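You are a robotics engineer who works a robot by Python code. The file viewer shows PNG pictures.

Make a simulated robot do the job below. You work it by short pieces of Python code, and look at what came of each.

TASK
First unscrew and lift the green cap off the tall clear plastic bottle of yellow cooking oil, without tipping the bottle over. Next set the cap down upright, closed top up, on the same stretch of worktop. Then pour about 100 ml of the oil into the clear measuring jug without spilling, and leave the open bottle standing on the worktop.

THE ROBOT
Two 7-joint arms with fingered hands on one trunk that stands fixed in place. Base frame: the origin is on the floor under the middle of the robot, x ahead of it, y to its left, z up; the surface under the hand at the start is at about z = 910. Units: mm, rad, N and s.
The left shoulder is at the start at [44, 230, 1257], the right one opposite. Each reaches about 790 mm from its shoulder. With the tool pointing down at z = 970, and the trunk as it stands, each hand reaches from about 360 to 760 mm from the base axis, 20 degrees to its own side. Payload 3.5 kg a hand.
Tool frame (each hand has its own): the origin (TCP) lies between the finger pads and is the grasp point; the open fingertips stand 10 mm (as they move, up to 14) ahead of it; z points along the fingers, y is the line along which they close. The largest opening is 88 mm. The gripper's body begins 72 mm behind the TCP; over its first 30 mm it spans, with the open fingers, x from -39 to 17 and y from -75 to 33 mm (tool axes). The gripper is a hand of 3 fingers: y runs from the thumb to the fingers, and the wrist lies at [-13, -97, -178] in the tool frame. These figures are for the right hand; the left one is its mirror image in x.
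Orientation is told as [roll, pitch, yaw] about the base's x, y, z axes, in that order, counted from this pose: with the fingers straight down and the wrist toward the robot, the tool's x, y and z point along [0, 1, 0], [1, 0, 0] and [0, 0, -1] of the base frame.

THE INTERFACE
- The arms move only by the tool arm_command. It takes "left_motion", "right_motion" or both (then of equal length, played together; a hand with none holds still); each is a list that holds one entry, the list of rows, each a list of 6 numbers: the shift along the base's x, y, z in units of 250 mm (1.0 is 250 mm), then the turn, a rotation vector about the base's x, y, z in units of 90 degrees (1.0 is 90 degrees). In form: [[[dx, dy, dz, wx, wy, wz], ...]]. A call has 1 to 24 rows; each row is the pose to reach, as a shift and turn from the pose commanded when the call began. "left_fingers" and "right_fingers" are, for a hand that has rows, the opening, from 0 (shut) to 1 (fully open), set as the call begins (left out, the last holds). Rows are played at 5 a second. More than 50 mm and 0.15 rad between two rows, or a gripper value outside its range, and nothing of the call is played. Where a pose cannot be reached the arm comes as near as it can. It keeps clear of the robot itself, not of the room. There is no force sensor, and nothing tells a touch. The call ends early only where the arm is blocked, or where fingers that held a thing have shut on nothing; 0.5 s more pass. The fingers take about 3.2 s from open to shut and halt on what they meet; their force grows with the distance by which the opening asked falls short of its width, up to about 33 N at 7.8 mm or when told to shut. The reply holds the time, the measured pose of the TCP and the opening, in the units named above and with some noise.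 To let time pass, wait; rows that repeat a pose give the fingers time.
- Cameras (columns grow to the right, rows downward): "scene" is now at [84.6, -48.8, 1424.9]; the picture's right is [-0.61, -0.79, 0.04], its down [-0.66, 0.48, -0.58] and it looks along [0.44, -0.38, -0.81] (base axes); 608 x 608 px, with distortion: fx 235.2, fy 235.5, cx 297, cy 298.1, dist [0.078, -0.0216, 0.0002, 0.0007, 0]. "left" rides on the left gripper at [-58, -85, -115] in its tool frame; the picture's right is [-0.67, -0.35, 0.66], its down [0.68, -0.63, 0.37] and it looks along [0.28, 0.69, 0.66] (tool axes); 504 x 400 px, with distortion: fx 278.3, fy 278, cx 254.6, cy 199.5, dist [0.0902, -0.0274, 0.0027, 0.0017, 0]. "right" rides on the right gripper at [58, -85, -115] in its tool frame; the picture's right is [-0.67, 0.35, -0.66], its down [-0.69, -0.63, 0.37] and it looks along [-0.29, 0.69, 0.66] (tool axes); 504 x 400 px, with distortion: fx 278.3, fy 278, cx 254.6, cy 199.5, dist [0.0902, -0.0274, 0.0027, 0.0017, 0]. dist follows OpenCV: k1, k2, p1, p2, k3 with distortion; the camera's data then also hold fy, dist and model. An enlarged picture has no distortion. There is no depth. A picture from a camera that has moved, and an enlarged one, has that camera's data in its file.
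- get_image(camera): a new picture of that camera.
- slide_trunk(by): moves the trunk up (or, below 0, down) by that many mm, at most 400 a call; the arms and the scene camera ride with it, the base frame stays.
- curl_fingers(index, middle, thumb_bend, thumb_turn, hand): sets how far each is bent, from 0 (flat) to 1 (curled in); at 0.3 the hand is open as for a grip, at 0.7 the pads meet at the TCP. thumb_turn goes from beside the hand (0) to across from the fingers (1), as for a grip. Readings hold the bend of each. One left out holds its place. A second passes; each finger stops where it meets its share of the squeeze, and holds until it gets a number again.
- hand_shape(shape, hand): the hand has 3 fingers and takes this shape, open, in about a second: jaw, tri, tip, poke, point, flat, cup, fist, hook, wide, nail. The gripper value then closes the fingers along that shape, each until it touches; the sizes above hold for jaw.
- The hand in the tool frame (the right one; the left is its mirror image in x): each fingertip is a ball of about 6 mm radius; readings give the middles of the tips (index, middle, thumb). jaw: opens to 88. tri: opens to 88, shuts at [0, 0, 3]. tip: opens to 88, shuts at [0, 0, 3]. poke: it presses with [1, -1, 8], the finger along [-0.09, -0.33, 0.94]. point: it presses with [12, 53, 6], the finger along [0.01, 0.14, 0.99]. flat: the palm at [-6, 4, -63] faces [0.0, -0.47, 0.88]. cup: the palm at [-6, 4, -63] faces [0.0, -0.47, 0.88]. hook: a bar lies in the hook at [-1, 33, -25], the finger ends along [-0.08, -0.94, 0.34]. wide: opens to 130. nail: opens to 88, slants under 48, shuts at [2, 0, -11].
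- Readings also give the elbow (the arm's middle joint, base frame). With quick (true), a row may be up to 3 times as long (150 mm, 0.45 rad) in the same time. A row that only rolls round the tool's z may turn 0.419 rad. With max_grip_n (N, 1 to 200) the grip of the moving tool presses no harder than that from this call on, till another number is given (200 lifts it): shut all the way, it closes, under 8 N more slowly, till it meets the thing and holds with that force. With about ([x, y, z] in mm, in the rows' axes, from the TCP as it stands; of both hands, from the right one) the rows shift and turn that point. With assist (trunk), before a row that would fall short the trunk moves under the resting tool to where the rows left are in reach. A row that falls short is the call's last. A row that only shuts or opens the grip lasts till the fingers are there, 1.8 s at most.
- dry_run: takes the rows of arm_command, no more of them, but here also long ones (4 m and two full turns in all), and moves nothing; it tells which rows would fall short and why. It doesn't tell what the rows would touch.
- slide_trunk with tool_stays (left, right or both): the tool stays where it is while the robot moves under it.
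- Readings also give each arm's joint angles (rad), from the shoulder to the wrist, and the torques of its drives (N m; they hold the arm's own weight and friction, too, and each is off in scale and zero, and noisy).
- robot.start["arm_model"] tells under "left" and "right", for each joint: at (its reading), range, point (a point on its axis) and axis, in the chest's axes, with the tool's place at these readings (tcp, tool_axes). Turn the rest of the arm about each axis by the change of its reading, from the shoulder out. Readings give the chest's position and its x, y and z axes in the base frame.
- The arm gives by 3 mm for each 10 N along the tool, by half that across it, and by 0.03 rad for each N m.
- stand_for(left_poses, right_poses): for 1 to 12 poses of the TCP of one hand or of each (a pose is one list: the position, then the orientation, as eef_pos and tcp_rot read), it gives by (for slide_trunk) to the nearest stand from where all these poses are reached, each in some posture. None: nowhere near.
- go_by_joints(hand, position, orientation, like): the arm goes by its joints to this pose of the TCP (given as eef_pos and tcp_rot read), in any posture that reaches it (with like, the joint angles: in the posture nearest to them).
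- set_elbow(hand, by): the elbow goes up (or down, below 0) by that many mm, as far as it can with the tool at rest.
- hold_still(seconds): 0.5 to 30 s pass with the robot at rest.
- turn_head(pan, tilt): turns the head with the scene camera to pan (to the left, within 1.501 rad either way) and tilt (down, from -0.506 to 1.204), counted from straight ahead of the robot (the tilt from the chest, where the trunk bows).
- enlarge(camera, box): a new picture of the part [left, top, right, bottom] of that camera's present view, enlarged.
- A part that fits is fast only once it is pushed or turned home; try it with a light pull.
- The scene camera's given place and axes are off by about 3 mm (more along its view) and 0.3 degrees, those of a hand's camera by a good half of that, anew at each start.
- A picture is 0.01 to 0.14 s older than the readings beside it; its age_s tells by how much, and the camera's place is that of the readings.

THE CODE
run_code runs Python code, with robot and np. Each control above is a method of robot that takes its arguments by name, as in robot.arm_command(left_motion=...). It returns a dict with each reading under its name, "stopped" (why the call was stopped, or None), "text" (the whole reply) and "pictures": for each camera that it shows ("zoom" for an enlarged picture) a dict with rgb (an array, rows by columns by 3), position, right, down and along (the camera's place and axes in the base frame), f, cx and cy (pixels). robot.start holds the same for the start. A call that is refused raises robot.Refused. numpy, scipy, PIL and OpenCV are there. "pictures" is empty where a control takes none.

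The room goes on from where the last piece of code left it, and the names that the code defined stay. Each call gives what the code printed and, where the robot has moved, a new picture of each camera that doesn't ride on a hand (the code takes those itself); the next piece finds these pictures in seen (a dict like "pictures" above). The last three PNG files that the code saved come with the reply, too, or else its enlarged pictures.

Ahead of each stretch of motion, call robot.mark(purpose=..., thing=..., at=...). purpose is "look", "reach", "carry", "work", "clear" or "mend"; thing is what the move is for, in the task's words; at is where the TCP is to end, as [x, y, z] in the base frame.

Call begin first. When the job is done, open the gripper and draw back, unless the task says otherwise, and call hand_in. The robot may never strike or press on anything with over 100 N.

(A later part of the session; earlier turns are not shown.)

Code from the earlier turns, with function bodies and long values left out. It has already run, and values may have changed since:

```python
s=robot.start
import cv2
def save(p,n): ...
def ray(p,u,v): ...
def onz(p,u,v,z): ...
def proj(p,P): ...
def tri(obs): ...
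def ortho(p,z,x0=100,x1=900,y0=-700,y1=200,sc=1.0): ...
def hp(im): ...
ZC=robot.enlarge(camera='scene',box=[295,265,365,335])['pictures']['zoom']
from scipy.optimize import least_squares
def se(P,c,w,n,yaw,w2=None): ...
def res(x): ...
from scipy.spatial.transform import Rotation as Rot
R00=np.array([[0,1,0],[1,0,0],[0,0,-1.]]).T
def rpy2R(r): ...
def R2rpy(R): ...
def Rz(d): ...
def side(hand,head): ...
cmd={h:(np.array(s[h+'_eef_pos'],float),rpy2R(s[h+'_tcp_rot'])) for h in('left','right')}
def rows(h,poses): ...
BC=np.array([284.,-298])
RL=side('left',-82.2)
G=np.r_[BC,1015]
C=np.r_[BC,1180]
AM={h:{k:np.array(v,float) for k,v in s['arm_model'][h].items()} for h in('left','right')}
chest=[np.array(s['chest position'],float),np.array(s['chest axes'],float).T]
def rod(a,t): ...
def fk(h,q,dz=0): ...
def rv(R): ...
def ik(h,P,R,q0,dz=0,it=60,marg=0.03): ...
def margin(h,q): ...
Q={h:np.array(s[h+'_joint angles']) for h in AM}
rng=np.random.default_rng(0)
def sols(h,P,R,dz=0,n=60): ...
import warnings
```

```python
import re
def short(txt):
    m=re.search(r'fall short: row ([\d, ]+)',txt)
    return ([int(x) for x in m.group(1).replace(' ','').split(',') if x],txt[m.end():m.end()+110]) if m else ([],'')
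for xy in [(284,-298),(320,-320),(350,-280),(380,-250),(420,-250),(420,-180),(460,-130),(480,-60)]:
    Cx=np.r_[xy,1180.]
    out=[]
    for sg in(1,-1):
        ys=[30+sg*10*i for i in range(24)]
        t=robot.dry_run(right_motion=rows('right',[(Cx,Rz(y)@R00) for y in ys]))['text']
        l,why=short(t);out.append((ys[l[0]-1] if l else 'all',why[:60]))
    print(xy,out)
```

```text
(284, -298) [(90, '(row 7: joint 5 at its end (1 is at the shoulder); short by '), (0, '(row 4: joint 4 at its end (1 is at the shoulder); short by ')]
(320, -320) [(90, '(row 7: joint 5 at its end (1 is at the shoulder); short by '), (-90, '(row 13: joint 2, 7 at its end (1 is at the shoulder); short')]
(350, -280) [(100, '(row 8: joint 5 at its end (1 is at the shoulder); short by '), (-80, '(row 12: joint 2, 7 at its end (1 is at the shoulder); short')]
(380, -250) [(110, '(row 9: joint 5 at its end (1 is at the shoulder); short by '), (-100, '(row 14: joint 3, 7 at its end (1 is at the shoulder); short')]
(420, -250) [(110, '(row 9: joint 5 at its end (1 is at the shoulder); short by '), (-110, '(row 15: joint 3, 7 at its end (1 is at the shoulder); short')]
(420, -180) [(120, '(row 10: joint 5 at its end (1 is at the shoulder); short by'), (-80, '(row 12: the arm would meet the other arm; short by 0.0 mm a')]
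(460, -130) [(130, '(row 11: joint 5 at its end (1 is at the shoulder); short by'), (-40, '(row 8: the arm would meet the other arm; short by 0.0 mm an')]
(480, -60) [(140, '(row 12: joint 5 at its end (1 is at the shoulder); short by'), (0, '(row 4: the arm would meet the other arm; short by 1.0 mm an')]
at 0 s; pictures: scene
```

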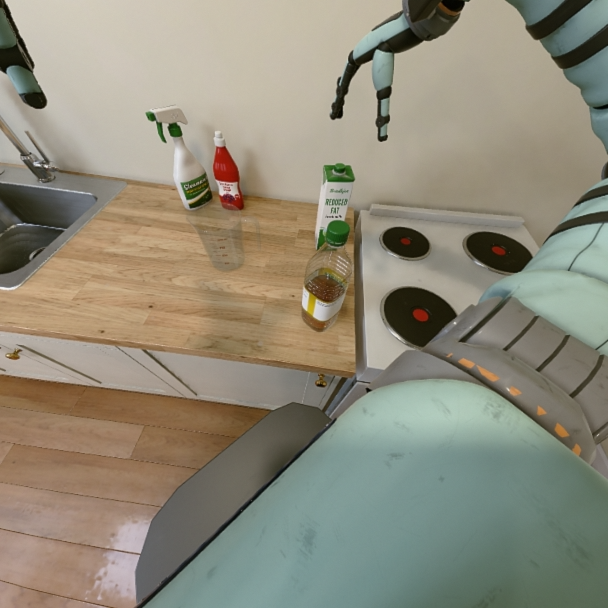

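```python
from scipy.spatial.transform import Slerp
def interp(A,B,n):
    w=rv(B[1]@A[1].T)
    return [(np.array(A[0])+(np.array(B[0])-A[0])*t,Rot.from_rotvec(w*t).as_matrix()@A[1]) for t in np.linspace(0,1,n+1)[1:]]
def pourpose(th,tilt,lip,L=170,r=14):
    R=side('left',th);R=rod(R[:,2],np.radians(tilt))@R
    return np.array(lip)-R@np.array([-L,-r,0]),R
print(pourpose(0,85,[601,-200,1078]))
def follow(h,q,path,show=4,dz=0):
    mid=AM[h]['range'].mean(1);hw=np.diff(AM[h]['range'],axis=1)[:,0]/2
    for i,(P,R) in enumerate(path):
        q,e=ik(h,P,R,q-0.15*((q-mid)/hw)**7,dz)
        if i%show==show-1 or e>2e-3: print('  ',i,q,'elb',fk(h,q,dz)[2][3].round(),'wr',fk(h,q,dz)[2][5].round(),round(margin(h,q),2),round(e,3))
    return q
W=np.array([410.,-200,1015])
for th in(-25,0):
  path=interp((G,RL),(W,side('left',-60)),8)+interp((W,side('left',-60)),(np.array([540,-50,1080.]),side('left',th)),8)+interp((np.array([540,-50,1080.]),side('left',th)),pourpose(th,90,[601,-200,1078]),12)
  for q0 in ([0.778,-0.134,-1.486,1.583,-0.509,-1.203,-2.929],[1.262,-0.161,-1.769,1.581,-0.076,-1.602,-2.378],[0.95,-0.134,-1.6,1.583,2.05,1.35,-0.3]):
    q,e=ik('left',G,RL,q0);print(th,'start',q,fk('left',q)[2][3].round(),e);follow('left',q,path)
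```

```text
(array([ 601.   ,  -29.427, 1077.13 ]), array([[ 0.   ,  0.   ,  1.   ],
       [ 0.996,  0.087,  0.   ],
       [-0.087,  0.996,  0.   ]]))
-25 start [ 0.778 -0.134 -1.486  1.583 -0.509 -1.202 -2.929] [214. 148. 996.] 2.2884313849390244e-06
   3 [ 0.85  -0.034 -1.468  1.626 -0.404 -1.409 -2.798] elb [ 240.  172. 1008.] wr [ 198. -112. 1002.] 0.2 0.0
   7 [ 0.895  0.046 -1.427  1.618 -0.313 -1.559 -2.695] elb [ 257.  192. 1019.] wr [ 237.  -95. 1002.] 0.31 0.0
   11 [ 0.898  0.111 -1.279  1.664 -0.178 -1.815 -2.678] elb [ 265.  210. 1024.] wr [ 278.  -76. 1035.] 0.32 0.0
   15 [ 0.937  0.14  -1.114  1.601 -0.064 -2.015 -2.642] elb [ 278.  217. 1038.] wr [ 338.  -63. 1067.] 0.36 0.0
   19 [ 1.171  0.235 -1.408  1.377 -0.104 -1.96  -2.724] elb [ 317.  225. 1096.] wr [ 390.  -44. 1025.] 0.28 0.0
   23 [ 1.38   0.243 -1.761  1.126 -0.151 -1.851 -2.814] elb [ 337.  211. 1147.] wr [452.  -6. 998.] 0.19 0.0
   27 [ 1.506  0.166 -2.139  0.811 -0.239 -1.669 -2.908] elb [ 340.  184. 1170.] wr [517.  41. 995.] 0.09 0.0
-25 start [ 1.262 -0.161 -1.769  1.581 -0.076 -1.602 -2.378] [ 284.  109. 1094.] 1.9978387200031514e-06
   3 [ 1.221 -0.042 -1.721  1.626 -0.022 -1.728 -2.356] elb [ 296.  144. 1088.] wr [ 198. -112. 1002.] 0.36 0.0
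   7 [ 1.191  0.054 -1.663  1.619  0.033 -1.82  -2.326] elb [ 303.  173. 1085.] wr [ 237.  -94. 1002.] 0.46 0.001
   11 [ 1.136  0.159 -1.486  1.668  0.156 -2.042 -2.35 ] elb [ 307.  206. 1080.] wr [ 278.  -76. 1035.] 0.56 0.0
   15 [ 1.115  0.212 -1.298  1.606  0.257 -2.208 -2.358] elb [ 309.  223. 1082.] wr [ 338.  -63. 1067.] 0.61 0.0
   19 [ 1.324  0.245 -1.602  1.378  0.18  -2.112 -2.504] elb [ 333.  215. 1135.] wr [ 390.  -44. 1025.] 0.5 0.0
   23 [ 1.493  0.207 -1.954  1.124  0.097 -1.961 -2.654] elb [ 342.  194. 1173.] wr [452.  -6. 998.] 0.35 0.0
   27 [ 1.564  0.119 -2.314  0.808 -0.04  -1.735 -2.815] elb [ 339.  170. 1180.] wr [517.  41. 995.] 0.19 0.0
-25 start [ 0.97  -0.129 -1.598  1.584  2.014  1.374 -0.352] [ 249.  138. 1031.] 0.0009153867466255354
   3 [ 0.934 -0.027 -1.526  1.627  1.957  1.488 -0.421] elb [ 256.  168. 1025.] wr [ 198. -112. 1002.] 0.37 0.001
   7 [ 0.913  0.049 -1.442  1.619  1.916  1.577 -0.464] elb [ 260.  191. 1023.] wr [ 237.  -94. 1002.] 0.45 0.001
   11 [ 0.893  0.11  -1.275  1.664  1.823  1.81  -0.677] elb [ 264.  210. 1023.] wr [ 278.  -76. 1035.] 0.51 0.0
   15 [ 0.913  0.127 -1.089  1.6    1.726  1.985 -0.846] elb [ 273.  215. 1032.] wr [ 338.  -63. 1067.] 0.53 0.0
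   19 [ 1.019  0.191 -1.21   1.374  1.652  1.777 -0.891] elb [ 294.  225. 1058.] wr [ 390.  -44. 1025.] 0.59 0.0
   23 [ 1.134  0.239 -1.35   1.126  1.563  1.557 -0.883] elb [ 313.  229. 1088.] wr [452.  -6. 998.] 0.64 0.0
   27 [ 1.257  0.236 -1.511  0.817  1.422  1.352 -0.805] elb [ 327.  218. 1117.] wr [517.  41. 995.] 0.64 0.0
0 start [ 0.778 -0.134 -1.486  1.583 -0.509 -1.202 -2.929] [214. 148. 996.] 2.2884313849390244e-06
   3 [ 0.85  -0.034 -1.468  1.626 -0.404 -1.409 -2.798] elb [ 240.  172. 1008.] wr [ 198. -112. 1002.] 0.2 0.0
   7 [ 0.895  0.046 -1.427  1.618 -0.313 -1.559 -2.695] elb [ 257.  192. 1019.] wr [ 237.  -95. 1002.] 0.31 0.0
   11 [ 0.826 -0.068 -1.195  1.506 -0.238 -2.    -2.649] elb [ 237.  164. 1009.] wr [ 273. -120. 1035.] 0.33 0.0
   15 [ 0.919 -0.243 -0.863  1.144 -0.245 -2.304 -2.496] elb [ 241.  112. 1038.] wr [ 362. -147. 1067.] 0.16 0.0
   19 [ 1.034 -0.091 -1.119  1.077 -0.197 -2.315 -2.763] elb [ 273.  143. 1056.] wr [ 383. -121. 1025.] 0.24 0.0
   23 [ 1.24   0.092 -1.526  1.121  0.051 -2.351 -2.972] elb [ 315.  178. 1103.] wr [403. -74. 998.] 0.03 0.0
   27 [ 1.624  0.133 -2.158  1.224  0.58  -2.395 -2.972] elb [ 342.  165. 1202.] wr [423. -17. 995.] 0.03 0.0
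0 start [ 1.262 -0.161 -1.769  1.581 -0.076 -1.602 -2.378] [ 284.  109. 1094.] 1.9978387200031514e-06
   3 [ 1.221 -0.042 -1.721  1.626 -0.022 -1.728 -2.356] elb [ 296.  144. 1088.] wr [ 198. -112. 1002.] 0.36 0.0
   7 [ 1.191  0.054 -1.663  1.619  0.033 -1.82  -2.326] elb [ 303.  173. 1085.] wr [ 237.  -94. 1002.] 0.46 0.001
   11 [ 1.031 -0.005 -1.367  1.51   0.149 -2.247 -2.343] elb [ 278.  167. 1050.] wr [ 273. -120. 1035.] 0.4 0.0
   15 [ 1.028 -0.167 -1.013  1.149  0.128 -2.517 -2.264] elb [ 265.  123. 1057.] wr [ 362. -147. 1067.] 0.23 0.0
   19 [ 1.138 -0.05  -1.271  1.08   0.138 -2.496 -2.561] elb [ 291.  146. 1078.] wr [ 383. -121. 1025.] 0.35 0.0
   23 [ 1.295  0.092 -1.607  1.121  0.21  -2.43  -2.871] elb [ 320.  174. 1116.] wr [403. -74. 998.] 0.13 0.0
   27 [ 1.624  0.133 -2.158  1.224  0.58  -2.395 -2.972] elb [ 342.  165. 1202.] wr [423. -17. 995.] 0.03 0.0
0 start [ 0.97  -0.129 -1.598  1.584  2.014  1.374 -0.352] [ 249.  138. 1031.] 0.0009153867466255354
   3 [ 0.934 -0.027 -1.526  1.627  1.957  1.488 -0.421] elb [ 256.  168. 1025.] wr [ 198. -112. 1002.] 0.37 0.001
   7 [ 0.913  0.049 -1.442  1.619  1.916  1.577 -0.464] elb [ 260.  191. 1023.] wr [ 237.  -94. 1002.] 0.45 0.001
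   11 [ 0.851 -0.058 -1.215  1.507  1.591  2.031 -0.83 ] elb [ 243.  165. 1013.] wr [ 273. -120. 1035.] 0.34 0.0
   15 [ 0.935 -0.231 -0.885  1.145  1.22   2.335 -1.052] elb [ 245.  114. 1040.] wr [ 362. -147. 1067.] 0.17 0.0
   19 [ 0.938 -0.145 -0.973  1.074  1.162  2.144 -1.263] elb [ 254.  136. 1037.] wr [ 383. -121. 1025.] 0.26 0.0
   23 [ 0.943  0.005 -1.072  1.115  1.185  1.888 -1.466] elb [ 269.  177. 1036.] wr [403. -74. 998.] 0.41 0.0
   27 [ 0.974  0.197 -1.161  1.228  1.297  1.572 -1.671] elb [ 287.  230. 1049.] wr [423. -17. 995.] 0.6 0.0
at 0 s; pictures: none, as the robot has not moved
```

```python
PRE=G-140*RL[:,2]+25*RL[:,1]+[0,0,35]
print(PRE)
qpre,e=ik('left',PRE,RL,[1.15,-0.0,-1.7,1.9,2.1,1.5,-0.2]);print(qpre,e,fk('left',qpre)[2][[3,5]])
for t in np.linspace(0,1,11):
    q=Q['left']+(qpre-Q['left'])*t;P,R,pts,_=fk('left',q)
    a0=cmd['left'][0];d=(PRE-a0)/np.linalg.norm(PRE-a0);off=np.linalg.norm(P-a0-d*np.clip((P-a0)@d,0,np.linalg.norm(PRE-a0)))
    print(round(t,1),P.round(),'z',R[:,2].round(2),'elb',pts[3].round(),'wr',pts[5].round(),round(off))
for P in (PRE,G-70*RL[:,2],G-35*RL[:,2],G,G+10*RL[:,2]):
    print(P,robot.stand_for(left_poses=[list(P)+list(R2rpy(RL))])['text'])
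```

```text
[ 289.769 -155.902 1050.   ]
[ 1.163  0.308 -1.75   2.165  1.949  1.68  -0.382] 1.327898562830094e-05 [[ 314.333  249.526 1090.76 ]
 [ 169.631    7.138 1037.269]]
0.0 [ 402.  -36. 1360.] z [-0. -0. -1.] elb [ 235.  251. 1491.] wr [ 305.  -24. 1538.] 3
0.1 [ 337.  -48. 1271.] z [-0.48 -0.1  -0.87] elb [ 266.  247. 1462.] wr [ 338.  -31. 1473.] 41
0.2 [ 262.  -55. 1228.] z [-0.82 -0.21 -0.53] elb [ 294.  245. 1428.] wr [ 359.  -34. 1405.] 98
0.3 [ 199.  -62. 1228.] z [-0.93 -0.35 -0.1 ] elb [ 317.  244. 1391.] wr [ 367.  -34. 1338.] 153
0.4 [ 166.  -73. 1253.] z [-0.82 -0.5   0.27] elb [ 334.  244. 1350.] wr [ 363.  -32. 1273.] 188
0.5 [ 168.  -89. 1282.] z [-0.57 -0.65  0.5 ] elb [ 346.  244. 1308.] wr [ 349.  -27. 1213.] 194
0.6 [ 200. -108. 1294.] z [-0.29 -0.79  0.55] elb [ 352.  245. 1263.] wr [ 325.  -21. 1160.] 169
0.7 [ 247. -127. 1277.] z [-0.06 -0.88  0.46] elb [ 352.  247. 1219.] wr [ 293.  -15. 1114.] 125
0.8 [ 289. -144. 1225.] z [ 0.08 -0.95  0.31] elb [ 345.  248. 1174.] wr [ 255.   -7. 1079.] 75
0.9 [ 308. -154. 1144.] z [ 0.13 -0.98  0.15] elb [ 333.  249. 1131.] wr [ 213.   -0. 1053.] 34
1.0 [ 290. -156. 1050.] z [ 0.14 -0.99  0.  ] elb [ 314.  250. 1091.] wr [ 170.    7. 1037.] 0
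[ 289.769 -155.902 1050.   ] by: 0.0
[ 274.5   -228.648 1015.   ] by: 0.0
[ 279.25  -263.324 1015.   ] by: 0.0
[ 284. -298. 1015.] by: 0.0
[ 285.357 -307.907 1015.   ] by: 0.0
at 0 s; pictures: scene
```

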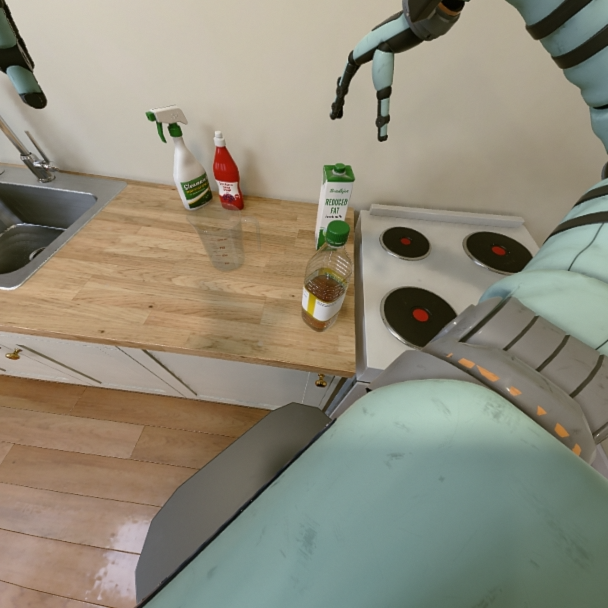

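```python
PRE=np.array([315.,-160,1045])
qpre,e=ik('left',PRE,RL,qpre);print(qpre)
robot.mark(purpose='reach',thing='bottle of cooking oil',at=[float(v) for v in G])
r=robot.go_by_joints(hand='left',position=list(map(float,PRE)),orientation=list(map(float,R2rpy(RL))),like=list(map(float,qpre)))
print(r['text'])
cmd['left']=(PRE.copy(),RL.copy())
r=robot.hand_shape(shape='wide',hand='left');print(r['text'])
def img(cam): return robot.get_image(camera=cam)['pictures'][cam]
def zoom(cam,box): return robot.enlarge(camera=cam,box=[int(round(v)) for v in box])['pictures']['zoom']
def save2(p,n): save(cv2.resize(np.asarray(p['rgb']),None,fx=2,fy=2,interpolation=cv2.INTER_CUBIC),n)
L1=img('left');save2(L1,'l.png')
```

```text
[ 1.202  0.327 -1.744  2.099  2.003  1.597 -0.278]
time_s: 4.0
left_eef_pos: [315.6, -161.1, 1043.7]
left_tcp_rot: [-1.569, 0.0, 0.135]
left_grip_width: 87.7
left_shape: jaw
left_bend: [0.3, 0.3, 0.3, 0.97]
left_fingertips: [[-4.6, 50.0, 0.4], [9.5, 50.4, 2.8], [0.2, -49.6, 0.6]]
left_joint angles: [1.157, 0.339, -1.712, 2.105, 2.004, 1.559, -0.304]
left_joint torques: [10.08, 1.54, 5.32, 2.78, -0.54, -0.06, -0.06]
left_elbow: [315.7, 259.3, 1089.5]
right_eef_pos: [376.1, -398.9, 1276.2]
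right_tcp_rot: [0.002, 0.0, 0.001]
right_grip_width: 87.5
right_shape: jaw
right_bend: [0.3, 0.3, 0.3, 0.97]
right_fingertips: [[4.9, 50.3, 2.7], [-8.4, 50.5, 2.7], [-0.1, -49.9, 1.0]]
right_joint angles: [0.056, 1.81, 0.663, 1.944, 2.304, -1.812, 1.094]
right_joint torques: [4.44, 10.42, 5.89, -1.44, -0.11, 0.21, 0.14]
right_elbow: [60.7, -529.4, 1311.3]
trunk travel left (down, up): [-301.0, 154.0]
chest position: [-8.3, -1.4, 1225.6]
chest axes: [[0.9978, 0.0001, -0.0661], [0.0, 1.0, 0.0016], [0.0661, -0.0016, 0.9978]]
head pan, tilt: [-0.66, 0.897]
time_s: 4.9
left_eef_pos: [316.6, -160.4, 1043.6]
left_tcp_rot: [-1.569, 0.002, 0.135]
left_grip_width: 127.4
left_shape: wide
left_bend: [0.13, 0.16, 0.0, 1.0]
left_fingertips: [[-5.5, 70.5, -11.2], [9.6, 70.1, -10.0], [0.3, -70.9, -11.9]]
left_joint angles: [1.159, 0.34, -1.71, 2.108, 2.005, 1.559, -0.304]
left_joint torques: [9.55, 1.12, 4.92, 2.68, -0.56, 0.0, -0.08]
left_elbow: [315.7, 259.3, 1089.5]
right_eef_pos: [376.0, -398.8, 1276.2]
right_tcp_rot: [0.002, 0.0, 0.001]
right_grip_width: 87.5
right_shape: jaw
right_bend: [0.3, 0.3, 0.3, 0.97]
right_fingertips: [[4.9, 50.3, 2.7], [-8.4, 50.5, 2.7], [-0.1, -49.9, 1.0]]
right_joint angles: [0.056, 1.81, 0.663, 1.944, 2.304, -1.812, 1.094]
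right_joint torques: [4.07, 10.23, 5.77, -1.58, -0.09, 0.19, 0.13]
right_elbow: [60.7, -529.4, 1311.3]
trunk travel left (down, up): [-301.0, 154.0]
chest position: [-8.3, -1.4, 1225.6]
chest axes: [[0.9978, 0.0001, -0.0661], [0.0, 1.0, 0.0016], [0.0661, -0.0016, 0.9978]]
head pan, tilt: [-0.66, 0.897]
at 5 s; pictures: scene, l.png
```

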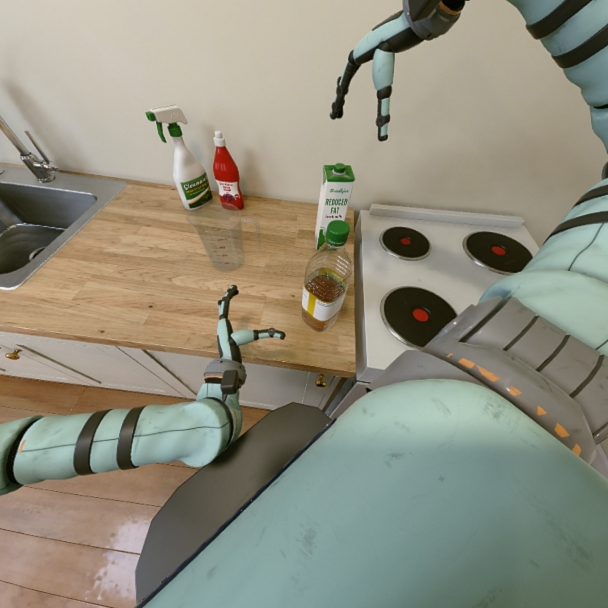

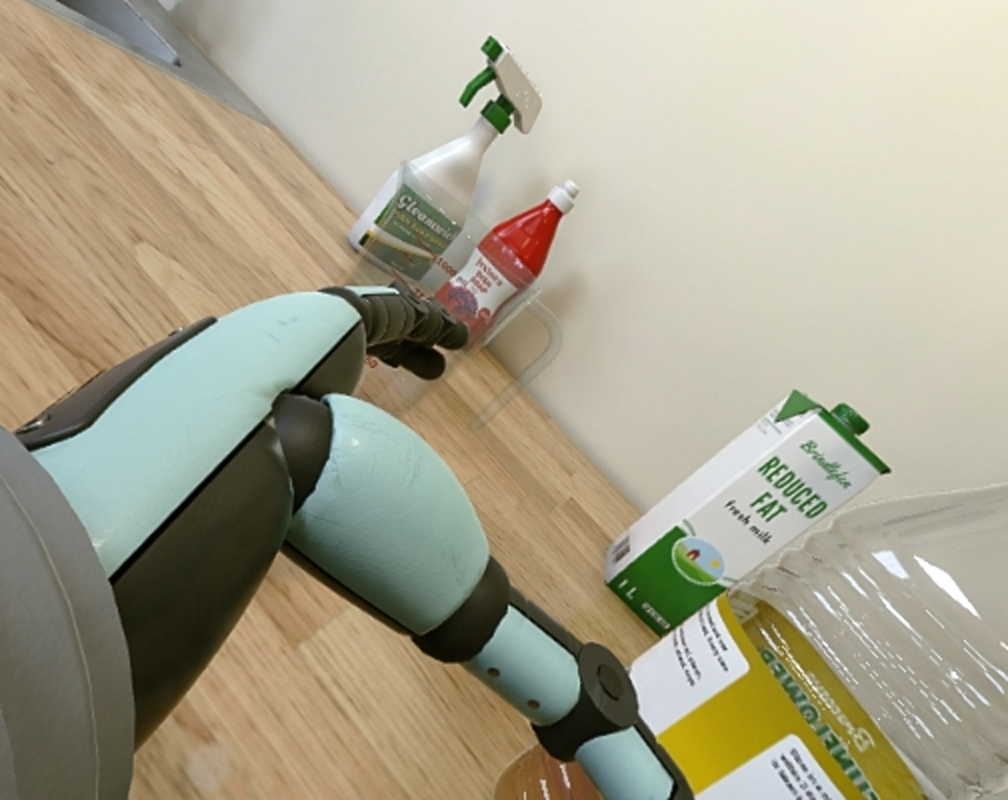

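```python
def sering(w,n=3.02,N=80):
    t=np.linspace(0,2*np.pi,N);c,s_=np.cos(t),np.sin(t);r=w/(abs(c)**n+abs(s_)**n)**(1/n);return np.stack([r*c,r*s_,0*t],1)
def draw(p,curves,name,sc=2,col=(255,0,255)):
    im=cv2.resize(np.asarray(p['rgb']),None,fx=sc,fy=sc,interpolation=cv2.INTER_CUBIC).copy()
    for cu in curves:
        uv=(proj(p,cu)+0.5)*sc-0.5
        cv2.polylines(im,[np.round(np.clip(uv,-5000,5000)*8).astype(np.int32)],False,col,1,cv2.LINE_AA,3)
    save(im,name)
cur=[sering(40.7)@Rz(7.8).T+np.r_[BC,z] for z in(913,965,1045)]
draw(L1,cur,'l.png')
print(tri([(ZC,193,311),(L1,801/2,747/2)]))
def path(h,way,step=30,ang=0.12,ease=True):
    # way: list of (P,R); returns rows poses, evenly paced with a soft start and end
    pts=[cmd[h]]+[(np.array(P,float),R) for P,R in way]
    d=[max(np.linalg.norm(b[0]-a[0])/step,np.linalg.norm(rv(b[1]@a[1].T))/ang,1e-6) for a,b in zip(pts,pts[1:])]
    S=np.r_[0,np.cumsum(d)]
    n=int(np.ceil(S[-1]+(1.2 if ease else 0)))
    return sample(pts,S,n,ease)
def sample(pts,S,n,ease=True):
    w=np.ones(n)
    if ease and n>2: w[0]=0.5;w[-1]=0.35
    u=np.cumsum(w)/w.sum()*S[-1];out=[]
    for x in u:
        i=min(np.searchsorted(S,x,side='right')-1,len(pts)-2);t=min(1,(x-S[i])/(S[i+1]-S[i]));a,b=pts[i],pts[i+1]
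        out.append((a[0]+(b[0]-a[0])*t,Rot.from_rotvec(rv(b[1]@a[1].T)*t).as_matrix()@a[1]))
    return out
def rep(r,hs):
    print('t',r['time_s'],'stopped',r['stopped'])
    for h in hs: print(' ',h,r[h+'_eef_pos'],r[h+'_tcp_rot'],'w',r[h+'_grip_width'],'err',(np.array(r[h+'_eef_pos'])-cmd[h][0]).round(1),np.degrees(rv(rpy2R(r[h+'_tcp_rot'])@cmd[h][1].T)).round(2),'\n   q',r[h+'_joint angles'],'tq',r[h+'_joint torques'],'\n   tips',r[h+'_fingertips'],r[h+'_bend'])
def move(left=None,right=None,quiet=False,**kw):
    global last
    a={}
    if left: a['left_motion']=rows('left',left)
    if right: a['right_motion']=rows('right',right)
    r=robot.arm_command(**a,**kw)
    if left: cmd['left']=left[-1]
    if right: cmd['right']=right[-1]
    last=r
    if not quiet: rep(r,[h for h,v in(('left',left),('right',right)) if v])
    if r['stopped']: print(r['text'])
    return r
def dry(left=None,right=None):
    a={}
    if left: a['left_motion']=rows('left',left)
    if right: a['right_motion']=rows('right',right)
    print(robot.dry_run(**a)['text'])
G=np.r_[BC,1015]+2*RL[:,2]
pa=path('left',[(G-65*RL[:,2],RL),(G,RL)],step=25);print(len(pa));dry(left=pa)
```

```text
(array([ 265.926, -257.811, 1040.16 ]), [1.6, 1.6])
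8
every row is in reach
left fingertips at the last pose, as now bent (base frame): [[352.0, -280.0, 1020.0], [352.0, -281.0, 1006.0], [213.0, -298.0, 1014.0]]
at 5 s; pictures: scene, l.png
```

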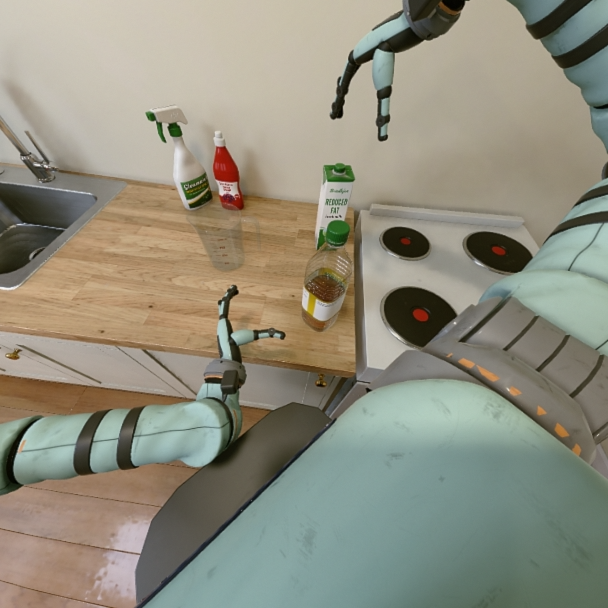

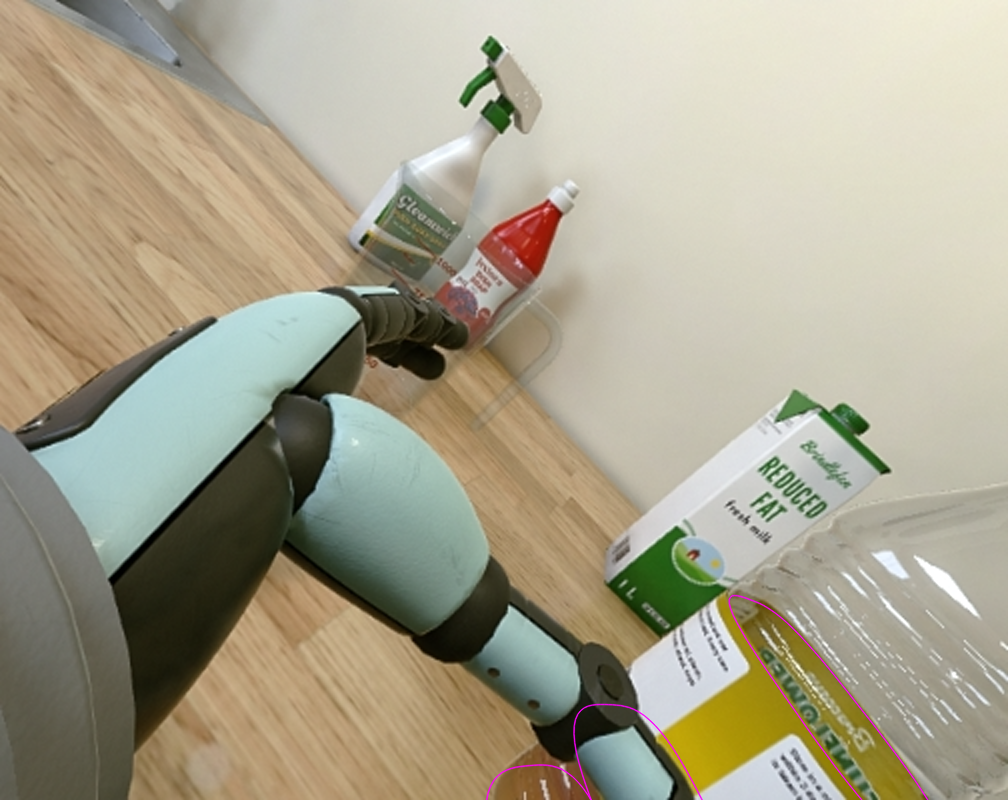

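```python
r=move(left=pa)
L2=img('left')
ZG0=zoom('scene',[255,240,365,350])
r=move(left=[cmd['left']]*2,left_fingers=0.0)
ZG1=zoom('scene',[255,240,365,350])
L3=img('left')
save(np.concatenate([ZG0['rgb'],ZG1['rgb']],1),'z.png');save(np.concatenate([L2['rgb'],L3['rgb']],1),'l.png')
```

```text
t 7.6 stopped None
  left [284.4, -300.7, 1014.4] [-1.569, 0.002, 0.135] w 129.9 err [ 0.1 -0.7 -0.6] [ 0.09  0.13 -0.07] 
   q [0.993, -0.127, -1.606, 1.597, 2.023, 1.396, -0.353] tq [7.44, -2.67, 4.97, 3.35, -0.51, 0.01, -0.1] 
   tips [[-5.0, 69.8, -11.4], [9.5, 70.9, -10.8], [0.3, -70.6, -13.1]] [0.14, 0.15, 0.0, 1.0]
t 10.9 stopped None
  left [283.9, -300.4, 1014.5] [-1.571, 0.002, 0.135] w 76.8 err [-0.4 -0.4 -0.5] [-0.03  0.11 -0.07] 
   q [0.991, -0.127, -1.607, 1.597, 2.021, 1.396, -0.351] tq [7.77, -2.39, 5.28, 2.44, -0.46, 0.11, -0.07] 
   tips [[-5.2, 48.1, 1.1], [10.0, 47.3, 3.8], [-0.7, -39.9, 4.5]] [0.33, 0.32, 0.34, 0.98]
at 11 s; pictures: scene, z.png, l.png
```

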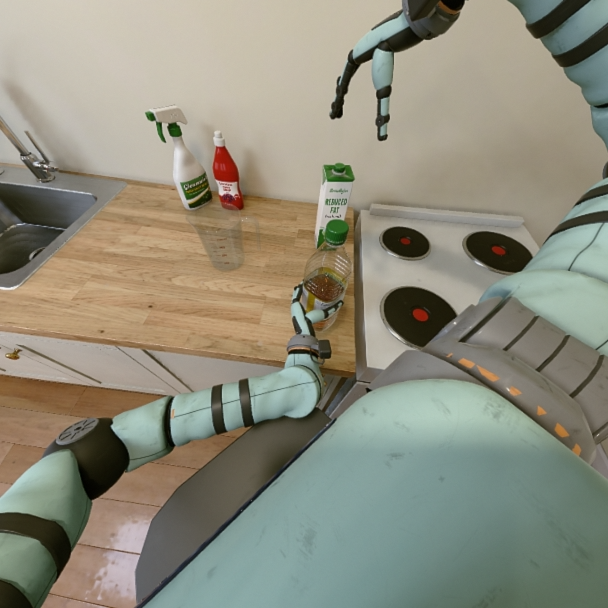

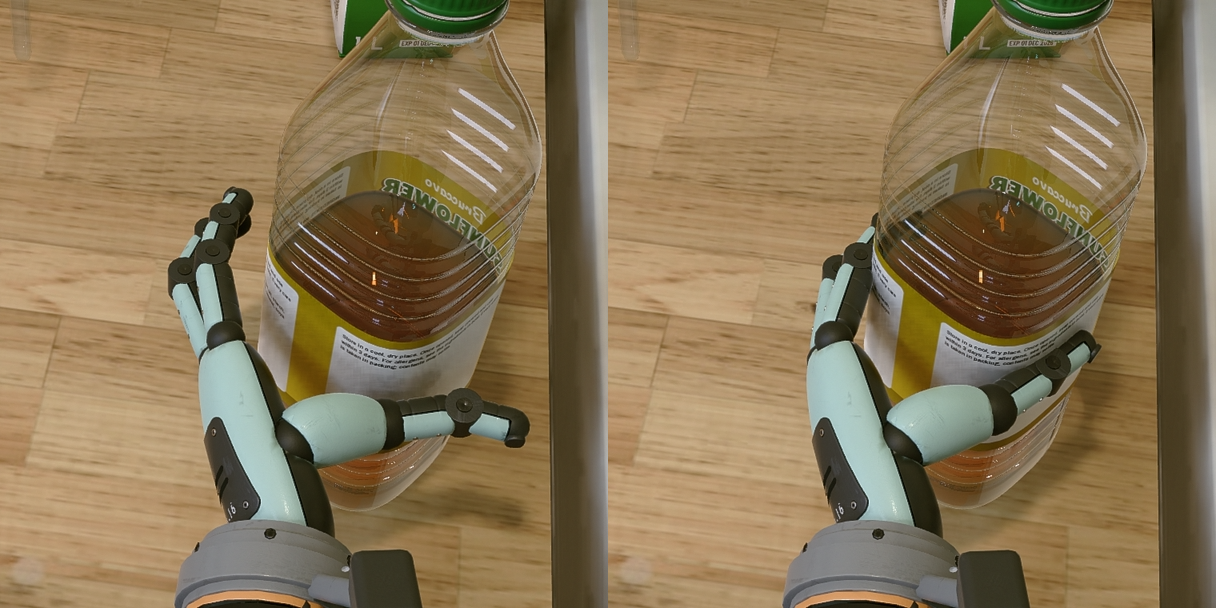

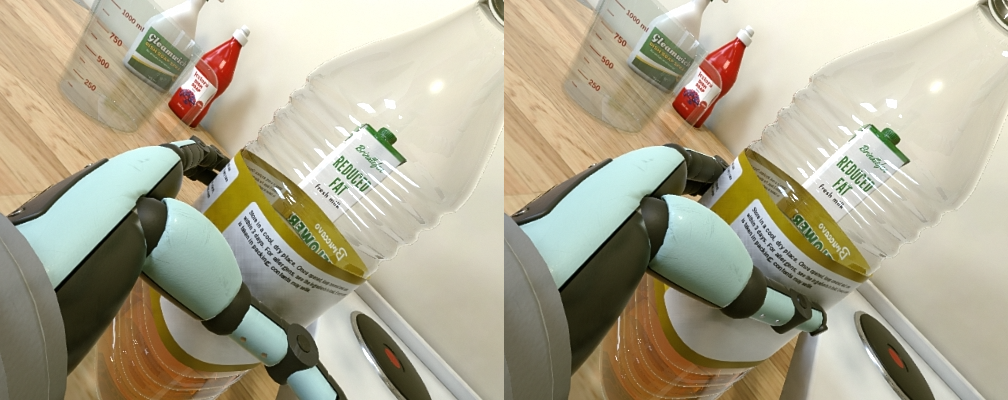

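```python
RW=side('left',-62);W=np.array([405.,-215,1015])
robot.mark(purpose='carry',thing='bottle of cooking oil',at=list(map(float,W)))
r=move(left=[(G+[0,0,4],RL),(G+[0,0,11],RL),(G+[3,2,18],RL)])
ZG2=zoom('scene',[255,240,365,350]);L4=img('left')
save(np.concatenate([ZG1['rgb'],ZG2['rgb']],1),'z.png');save(np.concatenate([L3['rgb'],L4['rgb']],1),'l.png')
```

```text
t 11.9 stopped None
  left [288.4, -297.8, 1032.3] [-1.571, 0.002, 0.135] w 77.4 err [ 1.1  0.2 -0.7] [-0.03  0.11 -0.07] 
   q [1.012, -0.11, -1.571, 1.648, 2.056, 1.407, -0.401] tq [9.14, -4.1, 6.92, 4.79, -1.68, -0.35, 0.03] 
   tips [[-3.6, 48.6, 0.4], [9.2, 47.4, 3.8], [2.2, -37.4, 3.7]] [0.34, 0.32, 0.34, 0.99]
at 12 s; pictures: scene, z.png, l.png
```

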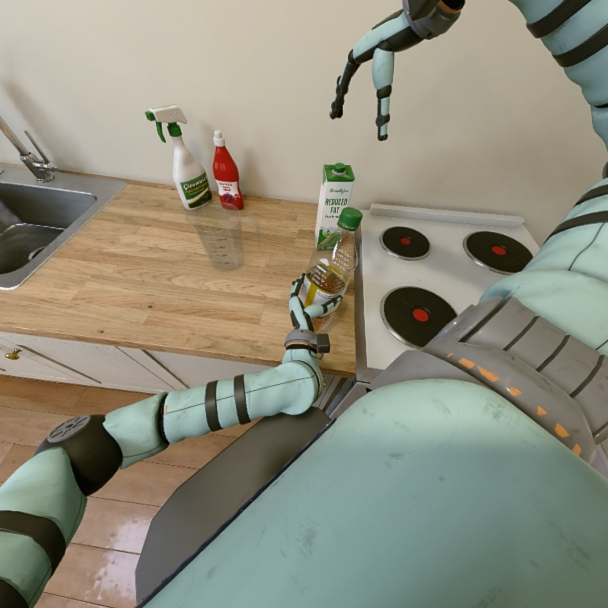

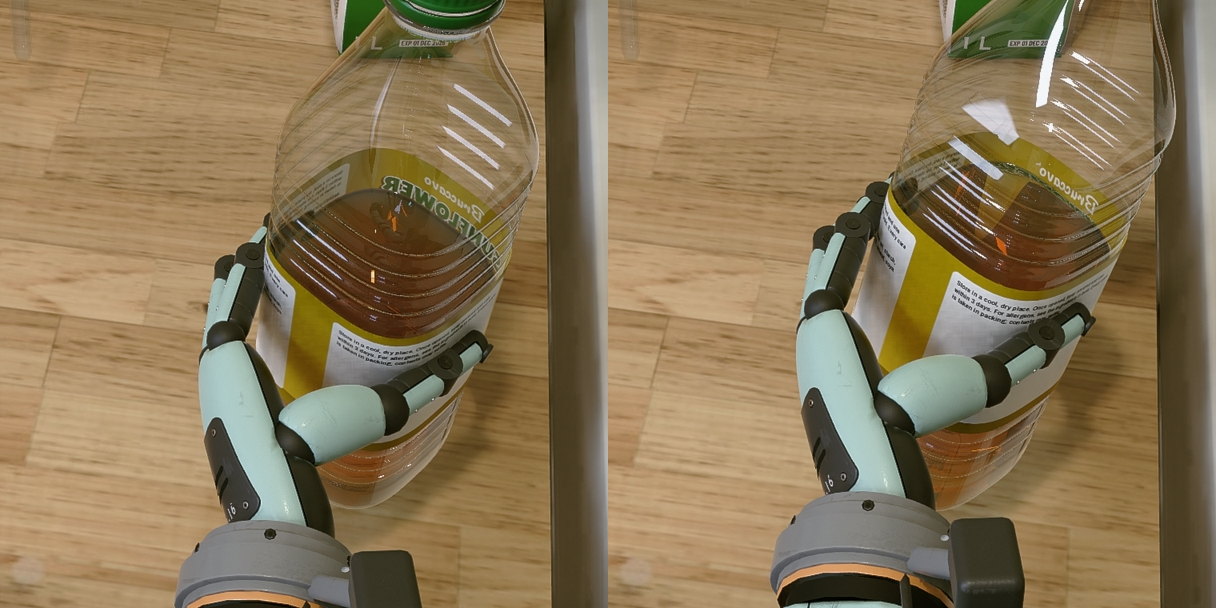

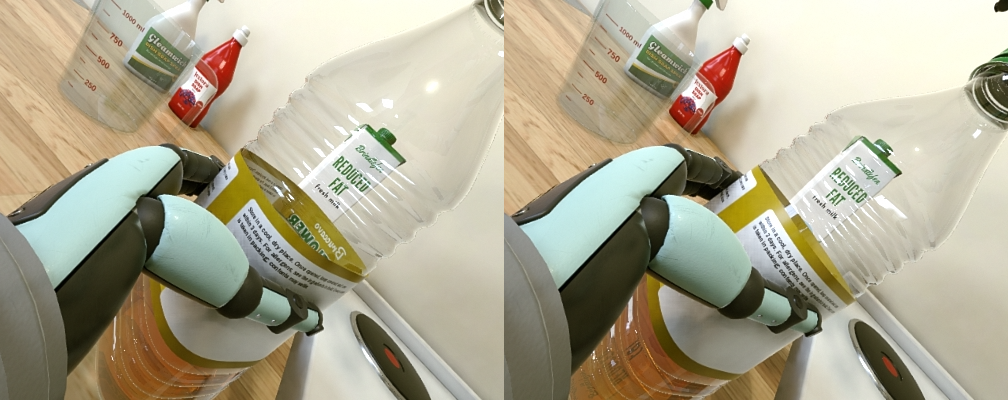

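```python
L5=img('left');ZG3=zoom('scene',[270,200,410,340])
def toolpose(r,h): return np.array(r[h+'_eef_pos']),rpy2R(r[h+'_tcp_rot'])
def circ(r,N=60):
    t=np.linspace(0,2*np.pi,N);return np.stack([r*np.cos(t),r*np.sin(t),0*t],1)
def bottlecurves(Pb,Rb,cap=True):
    cs=[sering(39.7)+[0,0,8],sering(40.7)+[0,0,60.4],sering(40.7)+[0,0,140.4]]
    if cap: cs+=[circ(17.7)+[0,0,283],circ(17.7)+[0,0,263]]
    return [c@Rb.T+Pb for c in cs]
save2(L5,'l.png');save2(L3,'l3.png');save2(ZG3,'z.png')
print(np.abs(L5['rgb'].astype(float)-L4['rgb']).mean())
```

```text
1.0422205687830688
at 12 s; pictures: l.png, l3.png, z.png
```

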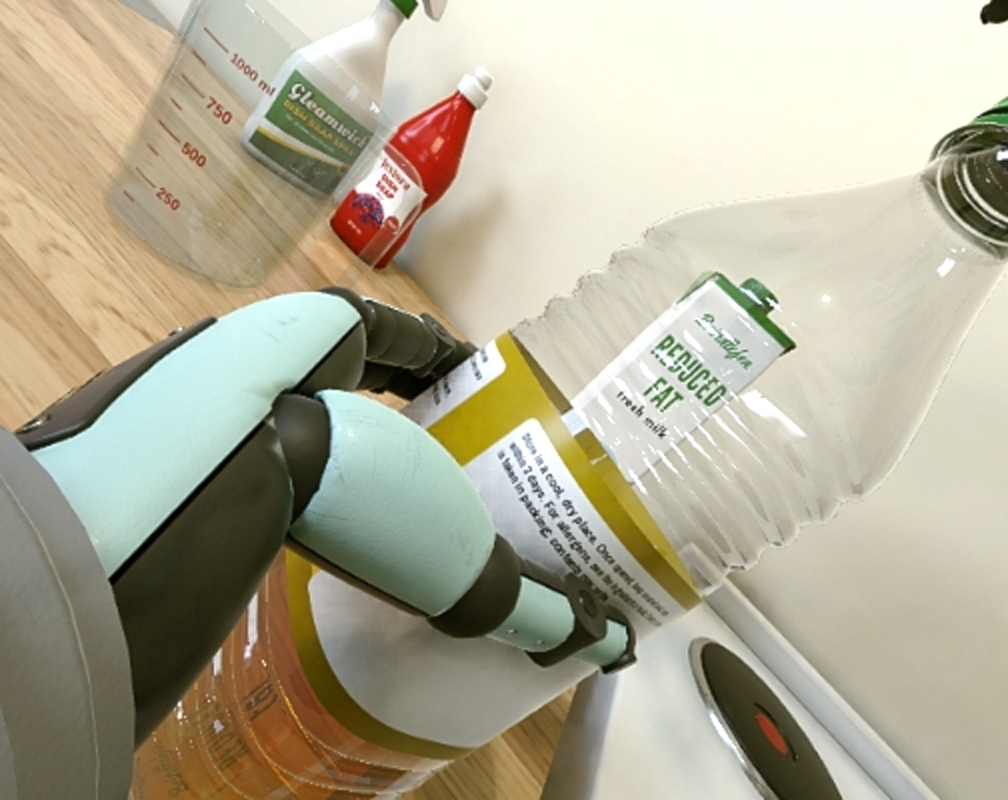

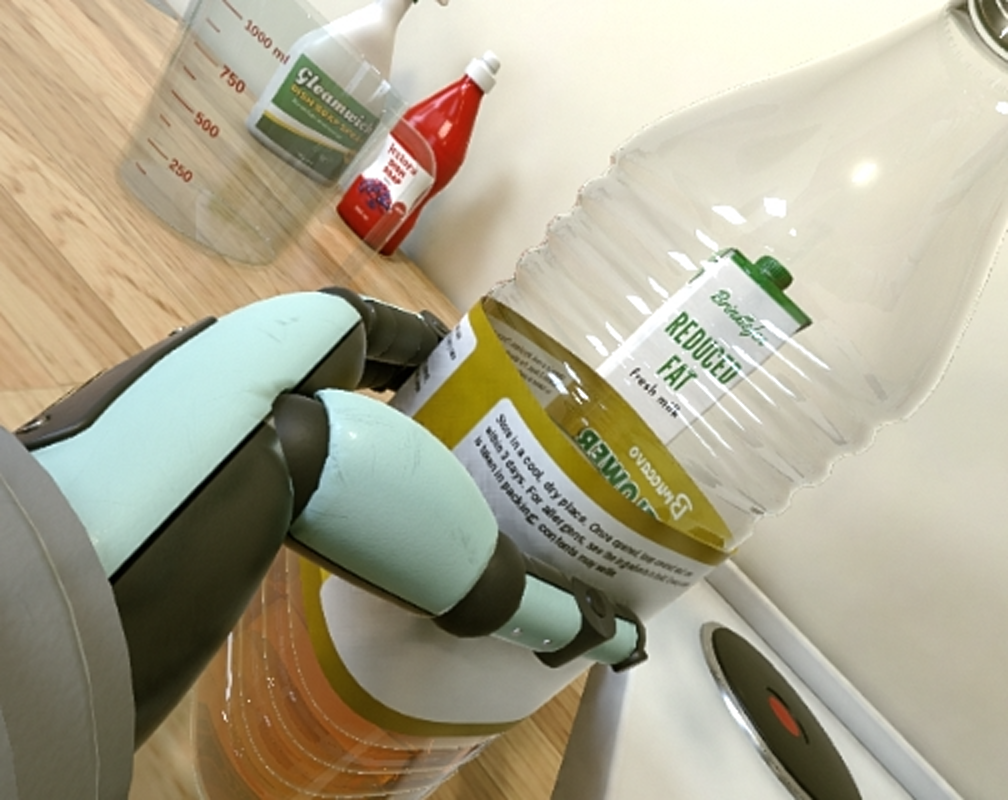

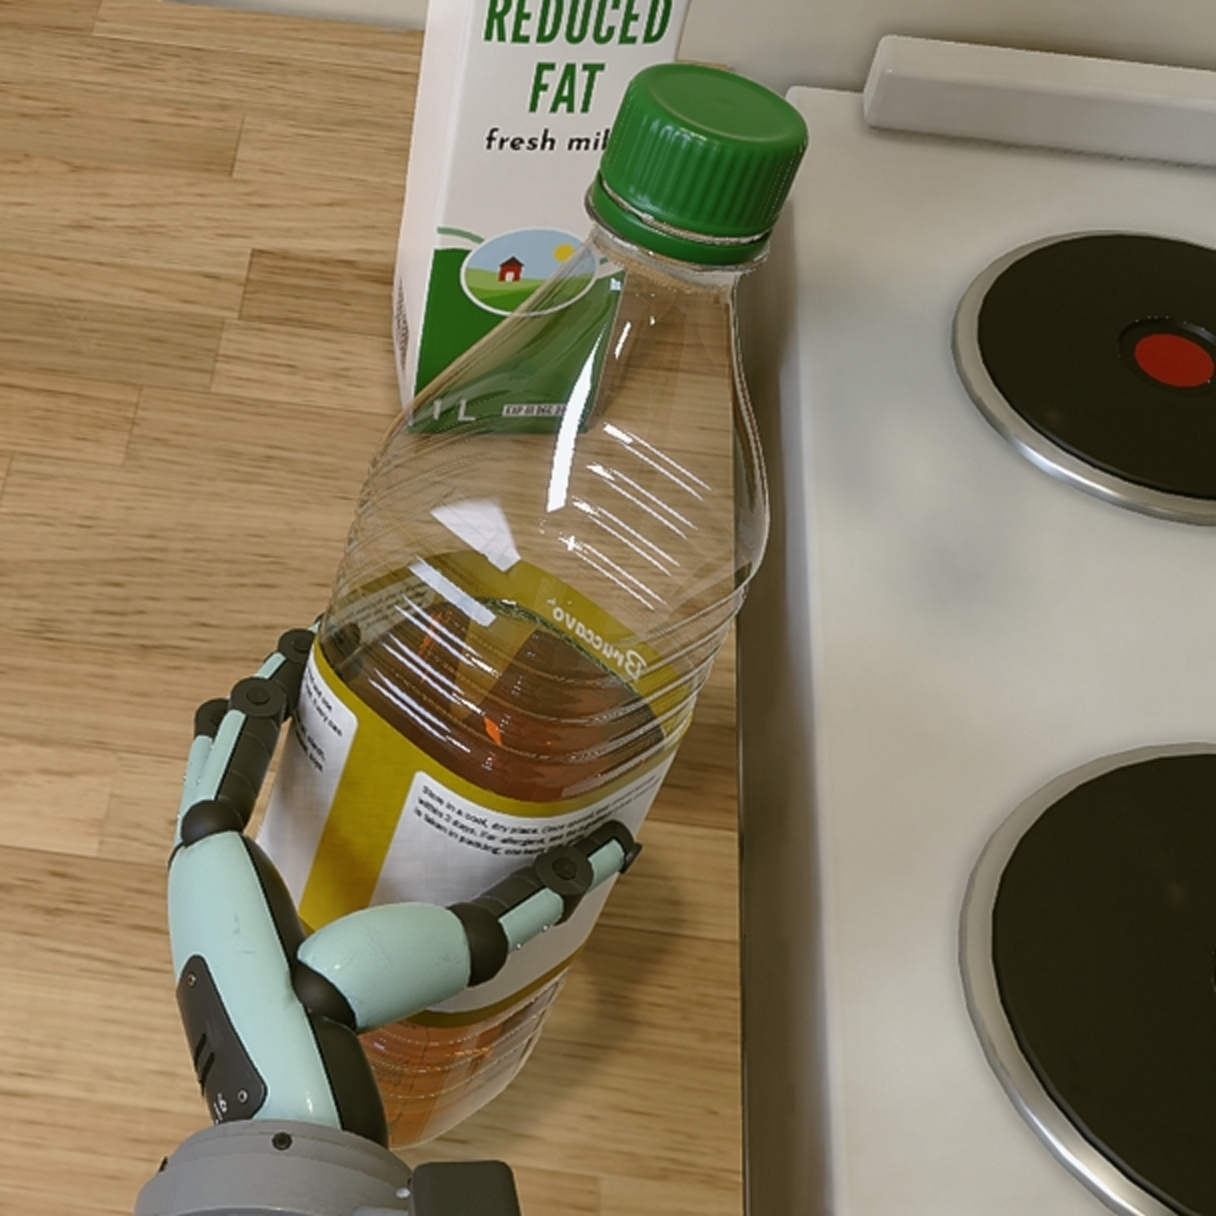

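```python
def cdist(p,curve,pts):
    uv=proj(p,curve);a=uv[:-1];d=uv[1:]-a;out=[]
    for q in np.array(pts,float):
        t=np.clip(((q-a)*d).sum(1)/((d*d).sum(1)+1e-12),0,1);out.append(np.linalg.norm(a+d*t[:,None]-q,axis=1).min())
    return np.array(out)/p['f']*np.linalg.norm(curve.mean(0)-p['position'])
def h2(l): return (np.array(l,float)+0.5)/2-0.5
LT=sering(40.7,N=200)+[0,0,140.4];LB=sering(40.7,N=200)+[0,0,60.4]
def fitb(obs,ptobs,Pb,Rb):
    def res(x):
        R=Rot.from_rotvec(x[3:]).as_matrix()@Rb;P=Pb+x[:3];o=[]
        for p,c,pts in obs:o+=list(cdist(p,c@R.T+P,pts))
        for p,X,uv in ptobs:
            Y=R@np.array(X)+P;o+=list(2*(proj(p,Y)[0]-uv)/p['f']*np.linalg.norm(Y-p['position']))
        return o
    f=least_squares(res,np.zeros(6),x_scale=[1,1,1,.01,.01,.01]);return Pb+f.x[:3],Rot.from_rotvec(f.x[3:]).as_matrix()@Rb,np.sqrt(np.mean(f.fun**2))
obs=[(L5,LT,h2([(510,332),(535,378),(560,420),(600,472),(650,545),(700,600)])),(L5,LB,h2([(286,580),(297,650),(335,712),(400,750),(460,755)])),
(ZG3,LT,h2([(320,635),(345,685),(400,732),(460,772),(540,800),(610,790),(660,755),(400,570),(470,551),(550,575),(620,622),(680,680)])),(ZG3,LB,h2([(410,1022),(470,1027),(530,995)]))]
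Pb,Rb,e=fitb(obs,[(ZG3,[0,0,283],h2((718,116)))],np.array([284,-280,915.]),rod(RL[:,1],0.15)@Rz(7.8))
print(Pb,Rb,e,np.degrees(np.arccos(Rb[2,2])))
Pt,Rt=toolpose(last,'left')
print('axis in tool',Rt.T@Rb[:,2],'x',Rt.T@Rb[:,0],'tcp in bottle',Rb.T@(Pt-Pb),'tips',[(Rb.T@(Rt@np.array(t)+Pt-Pb)).round(1) for t in last['left_fingertips']])
print('lowest',(sering(36)@Rb.T+Pb)[:,2].min())
draw(ZG3,bottlecurves(Pb,Rb),'z.png');draw(L5,bottlecurves(Pb,Rb),'l.png')
obs=[(L3,LT,h2([(485,296),(500,345),(545,415),(600,478),(660,522),(730,550),(550,338),(620,398),(690,480)])),(L3,LB,h2([(300,590),(312,650),(350,705),(420,733),(500,731)])),(ZG1,LT,[(268,240),(300,283),(360,328),(400,339),(450,324),(490,290),(330,170),(375,148),(440,172)])]
Pb1,Rb1,e=fitb(obs,[],np.r_[BC,905],Rz(7.8));print(Pb1,Rb1,e,'tcp in bottle',Rb1.T@(np.array([283.9,-300.4,1014.5])-Pb1))
```

```text
[ 292.297 -283.25   915.379] [[ 0.986 -0.166 -0.005]
 [ 0.162  0.97  -0.183]
 [ 0.035  0.18   0.983]] 2.285580221836332 10.545233403277953
axis in tool [-0.983 -0.031  0.181] x [-0.037  0.999 -0.028] tcp in bottle [ -2.134   7.545 117.626] tips [array([ 46.5,   6.1, 119.7]), array([ 44.8,   0.5, 107.8]), array([-39.7,   4.8, 117.3])]
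lowest 908.543982033755
[ 291.268 -300.312  906.624] [[ 0.992 -0.117 -0.036]
 [ 0.117  0.993  0.012]
 [ 0.034 -0.016  0.999]] 1.9970606673820037 tcp in bottle [ -3.632  -0.917 108.062]
at 12 s; pictures: z.png, l.png
```

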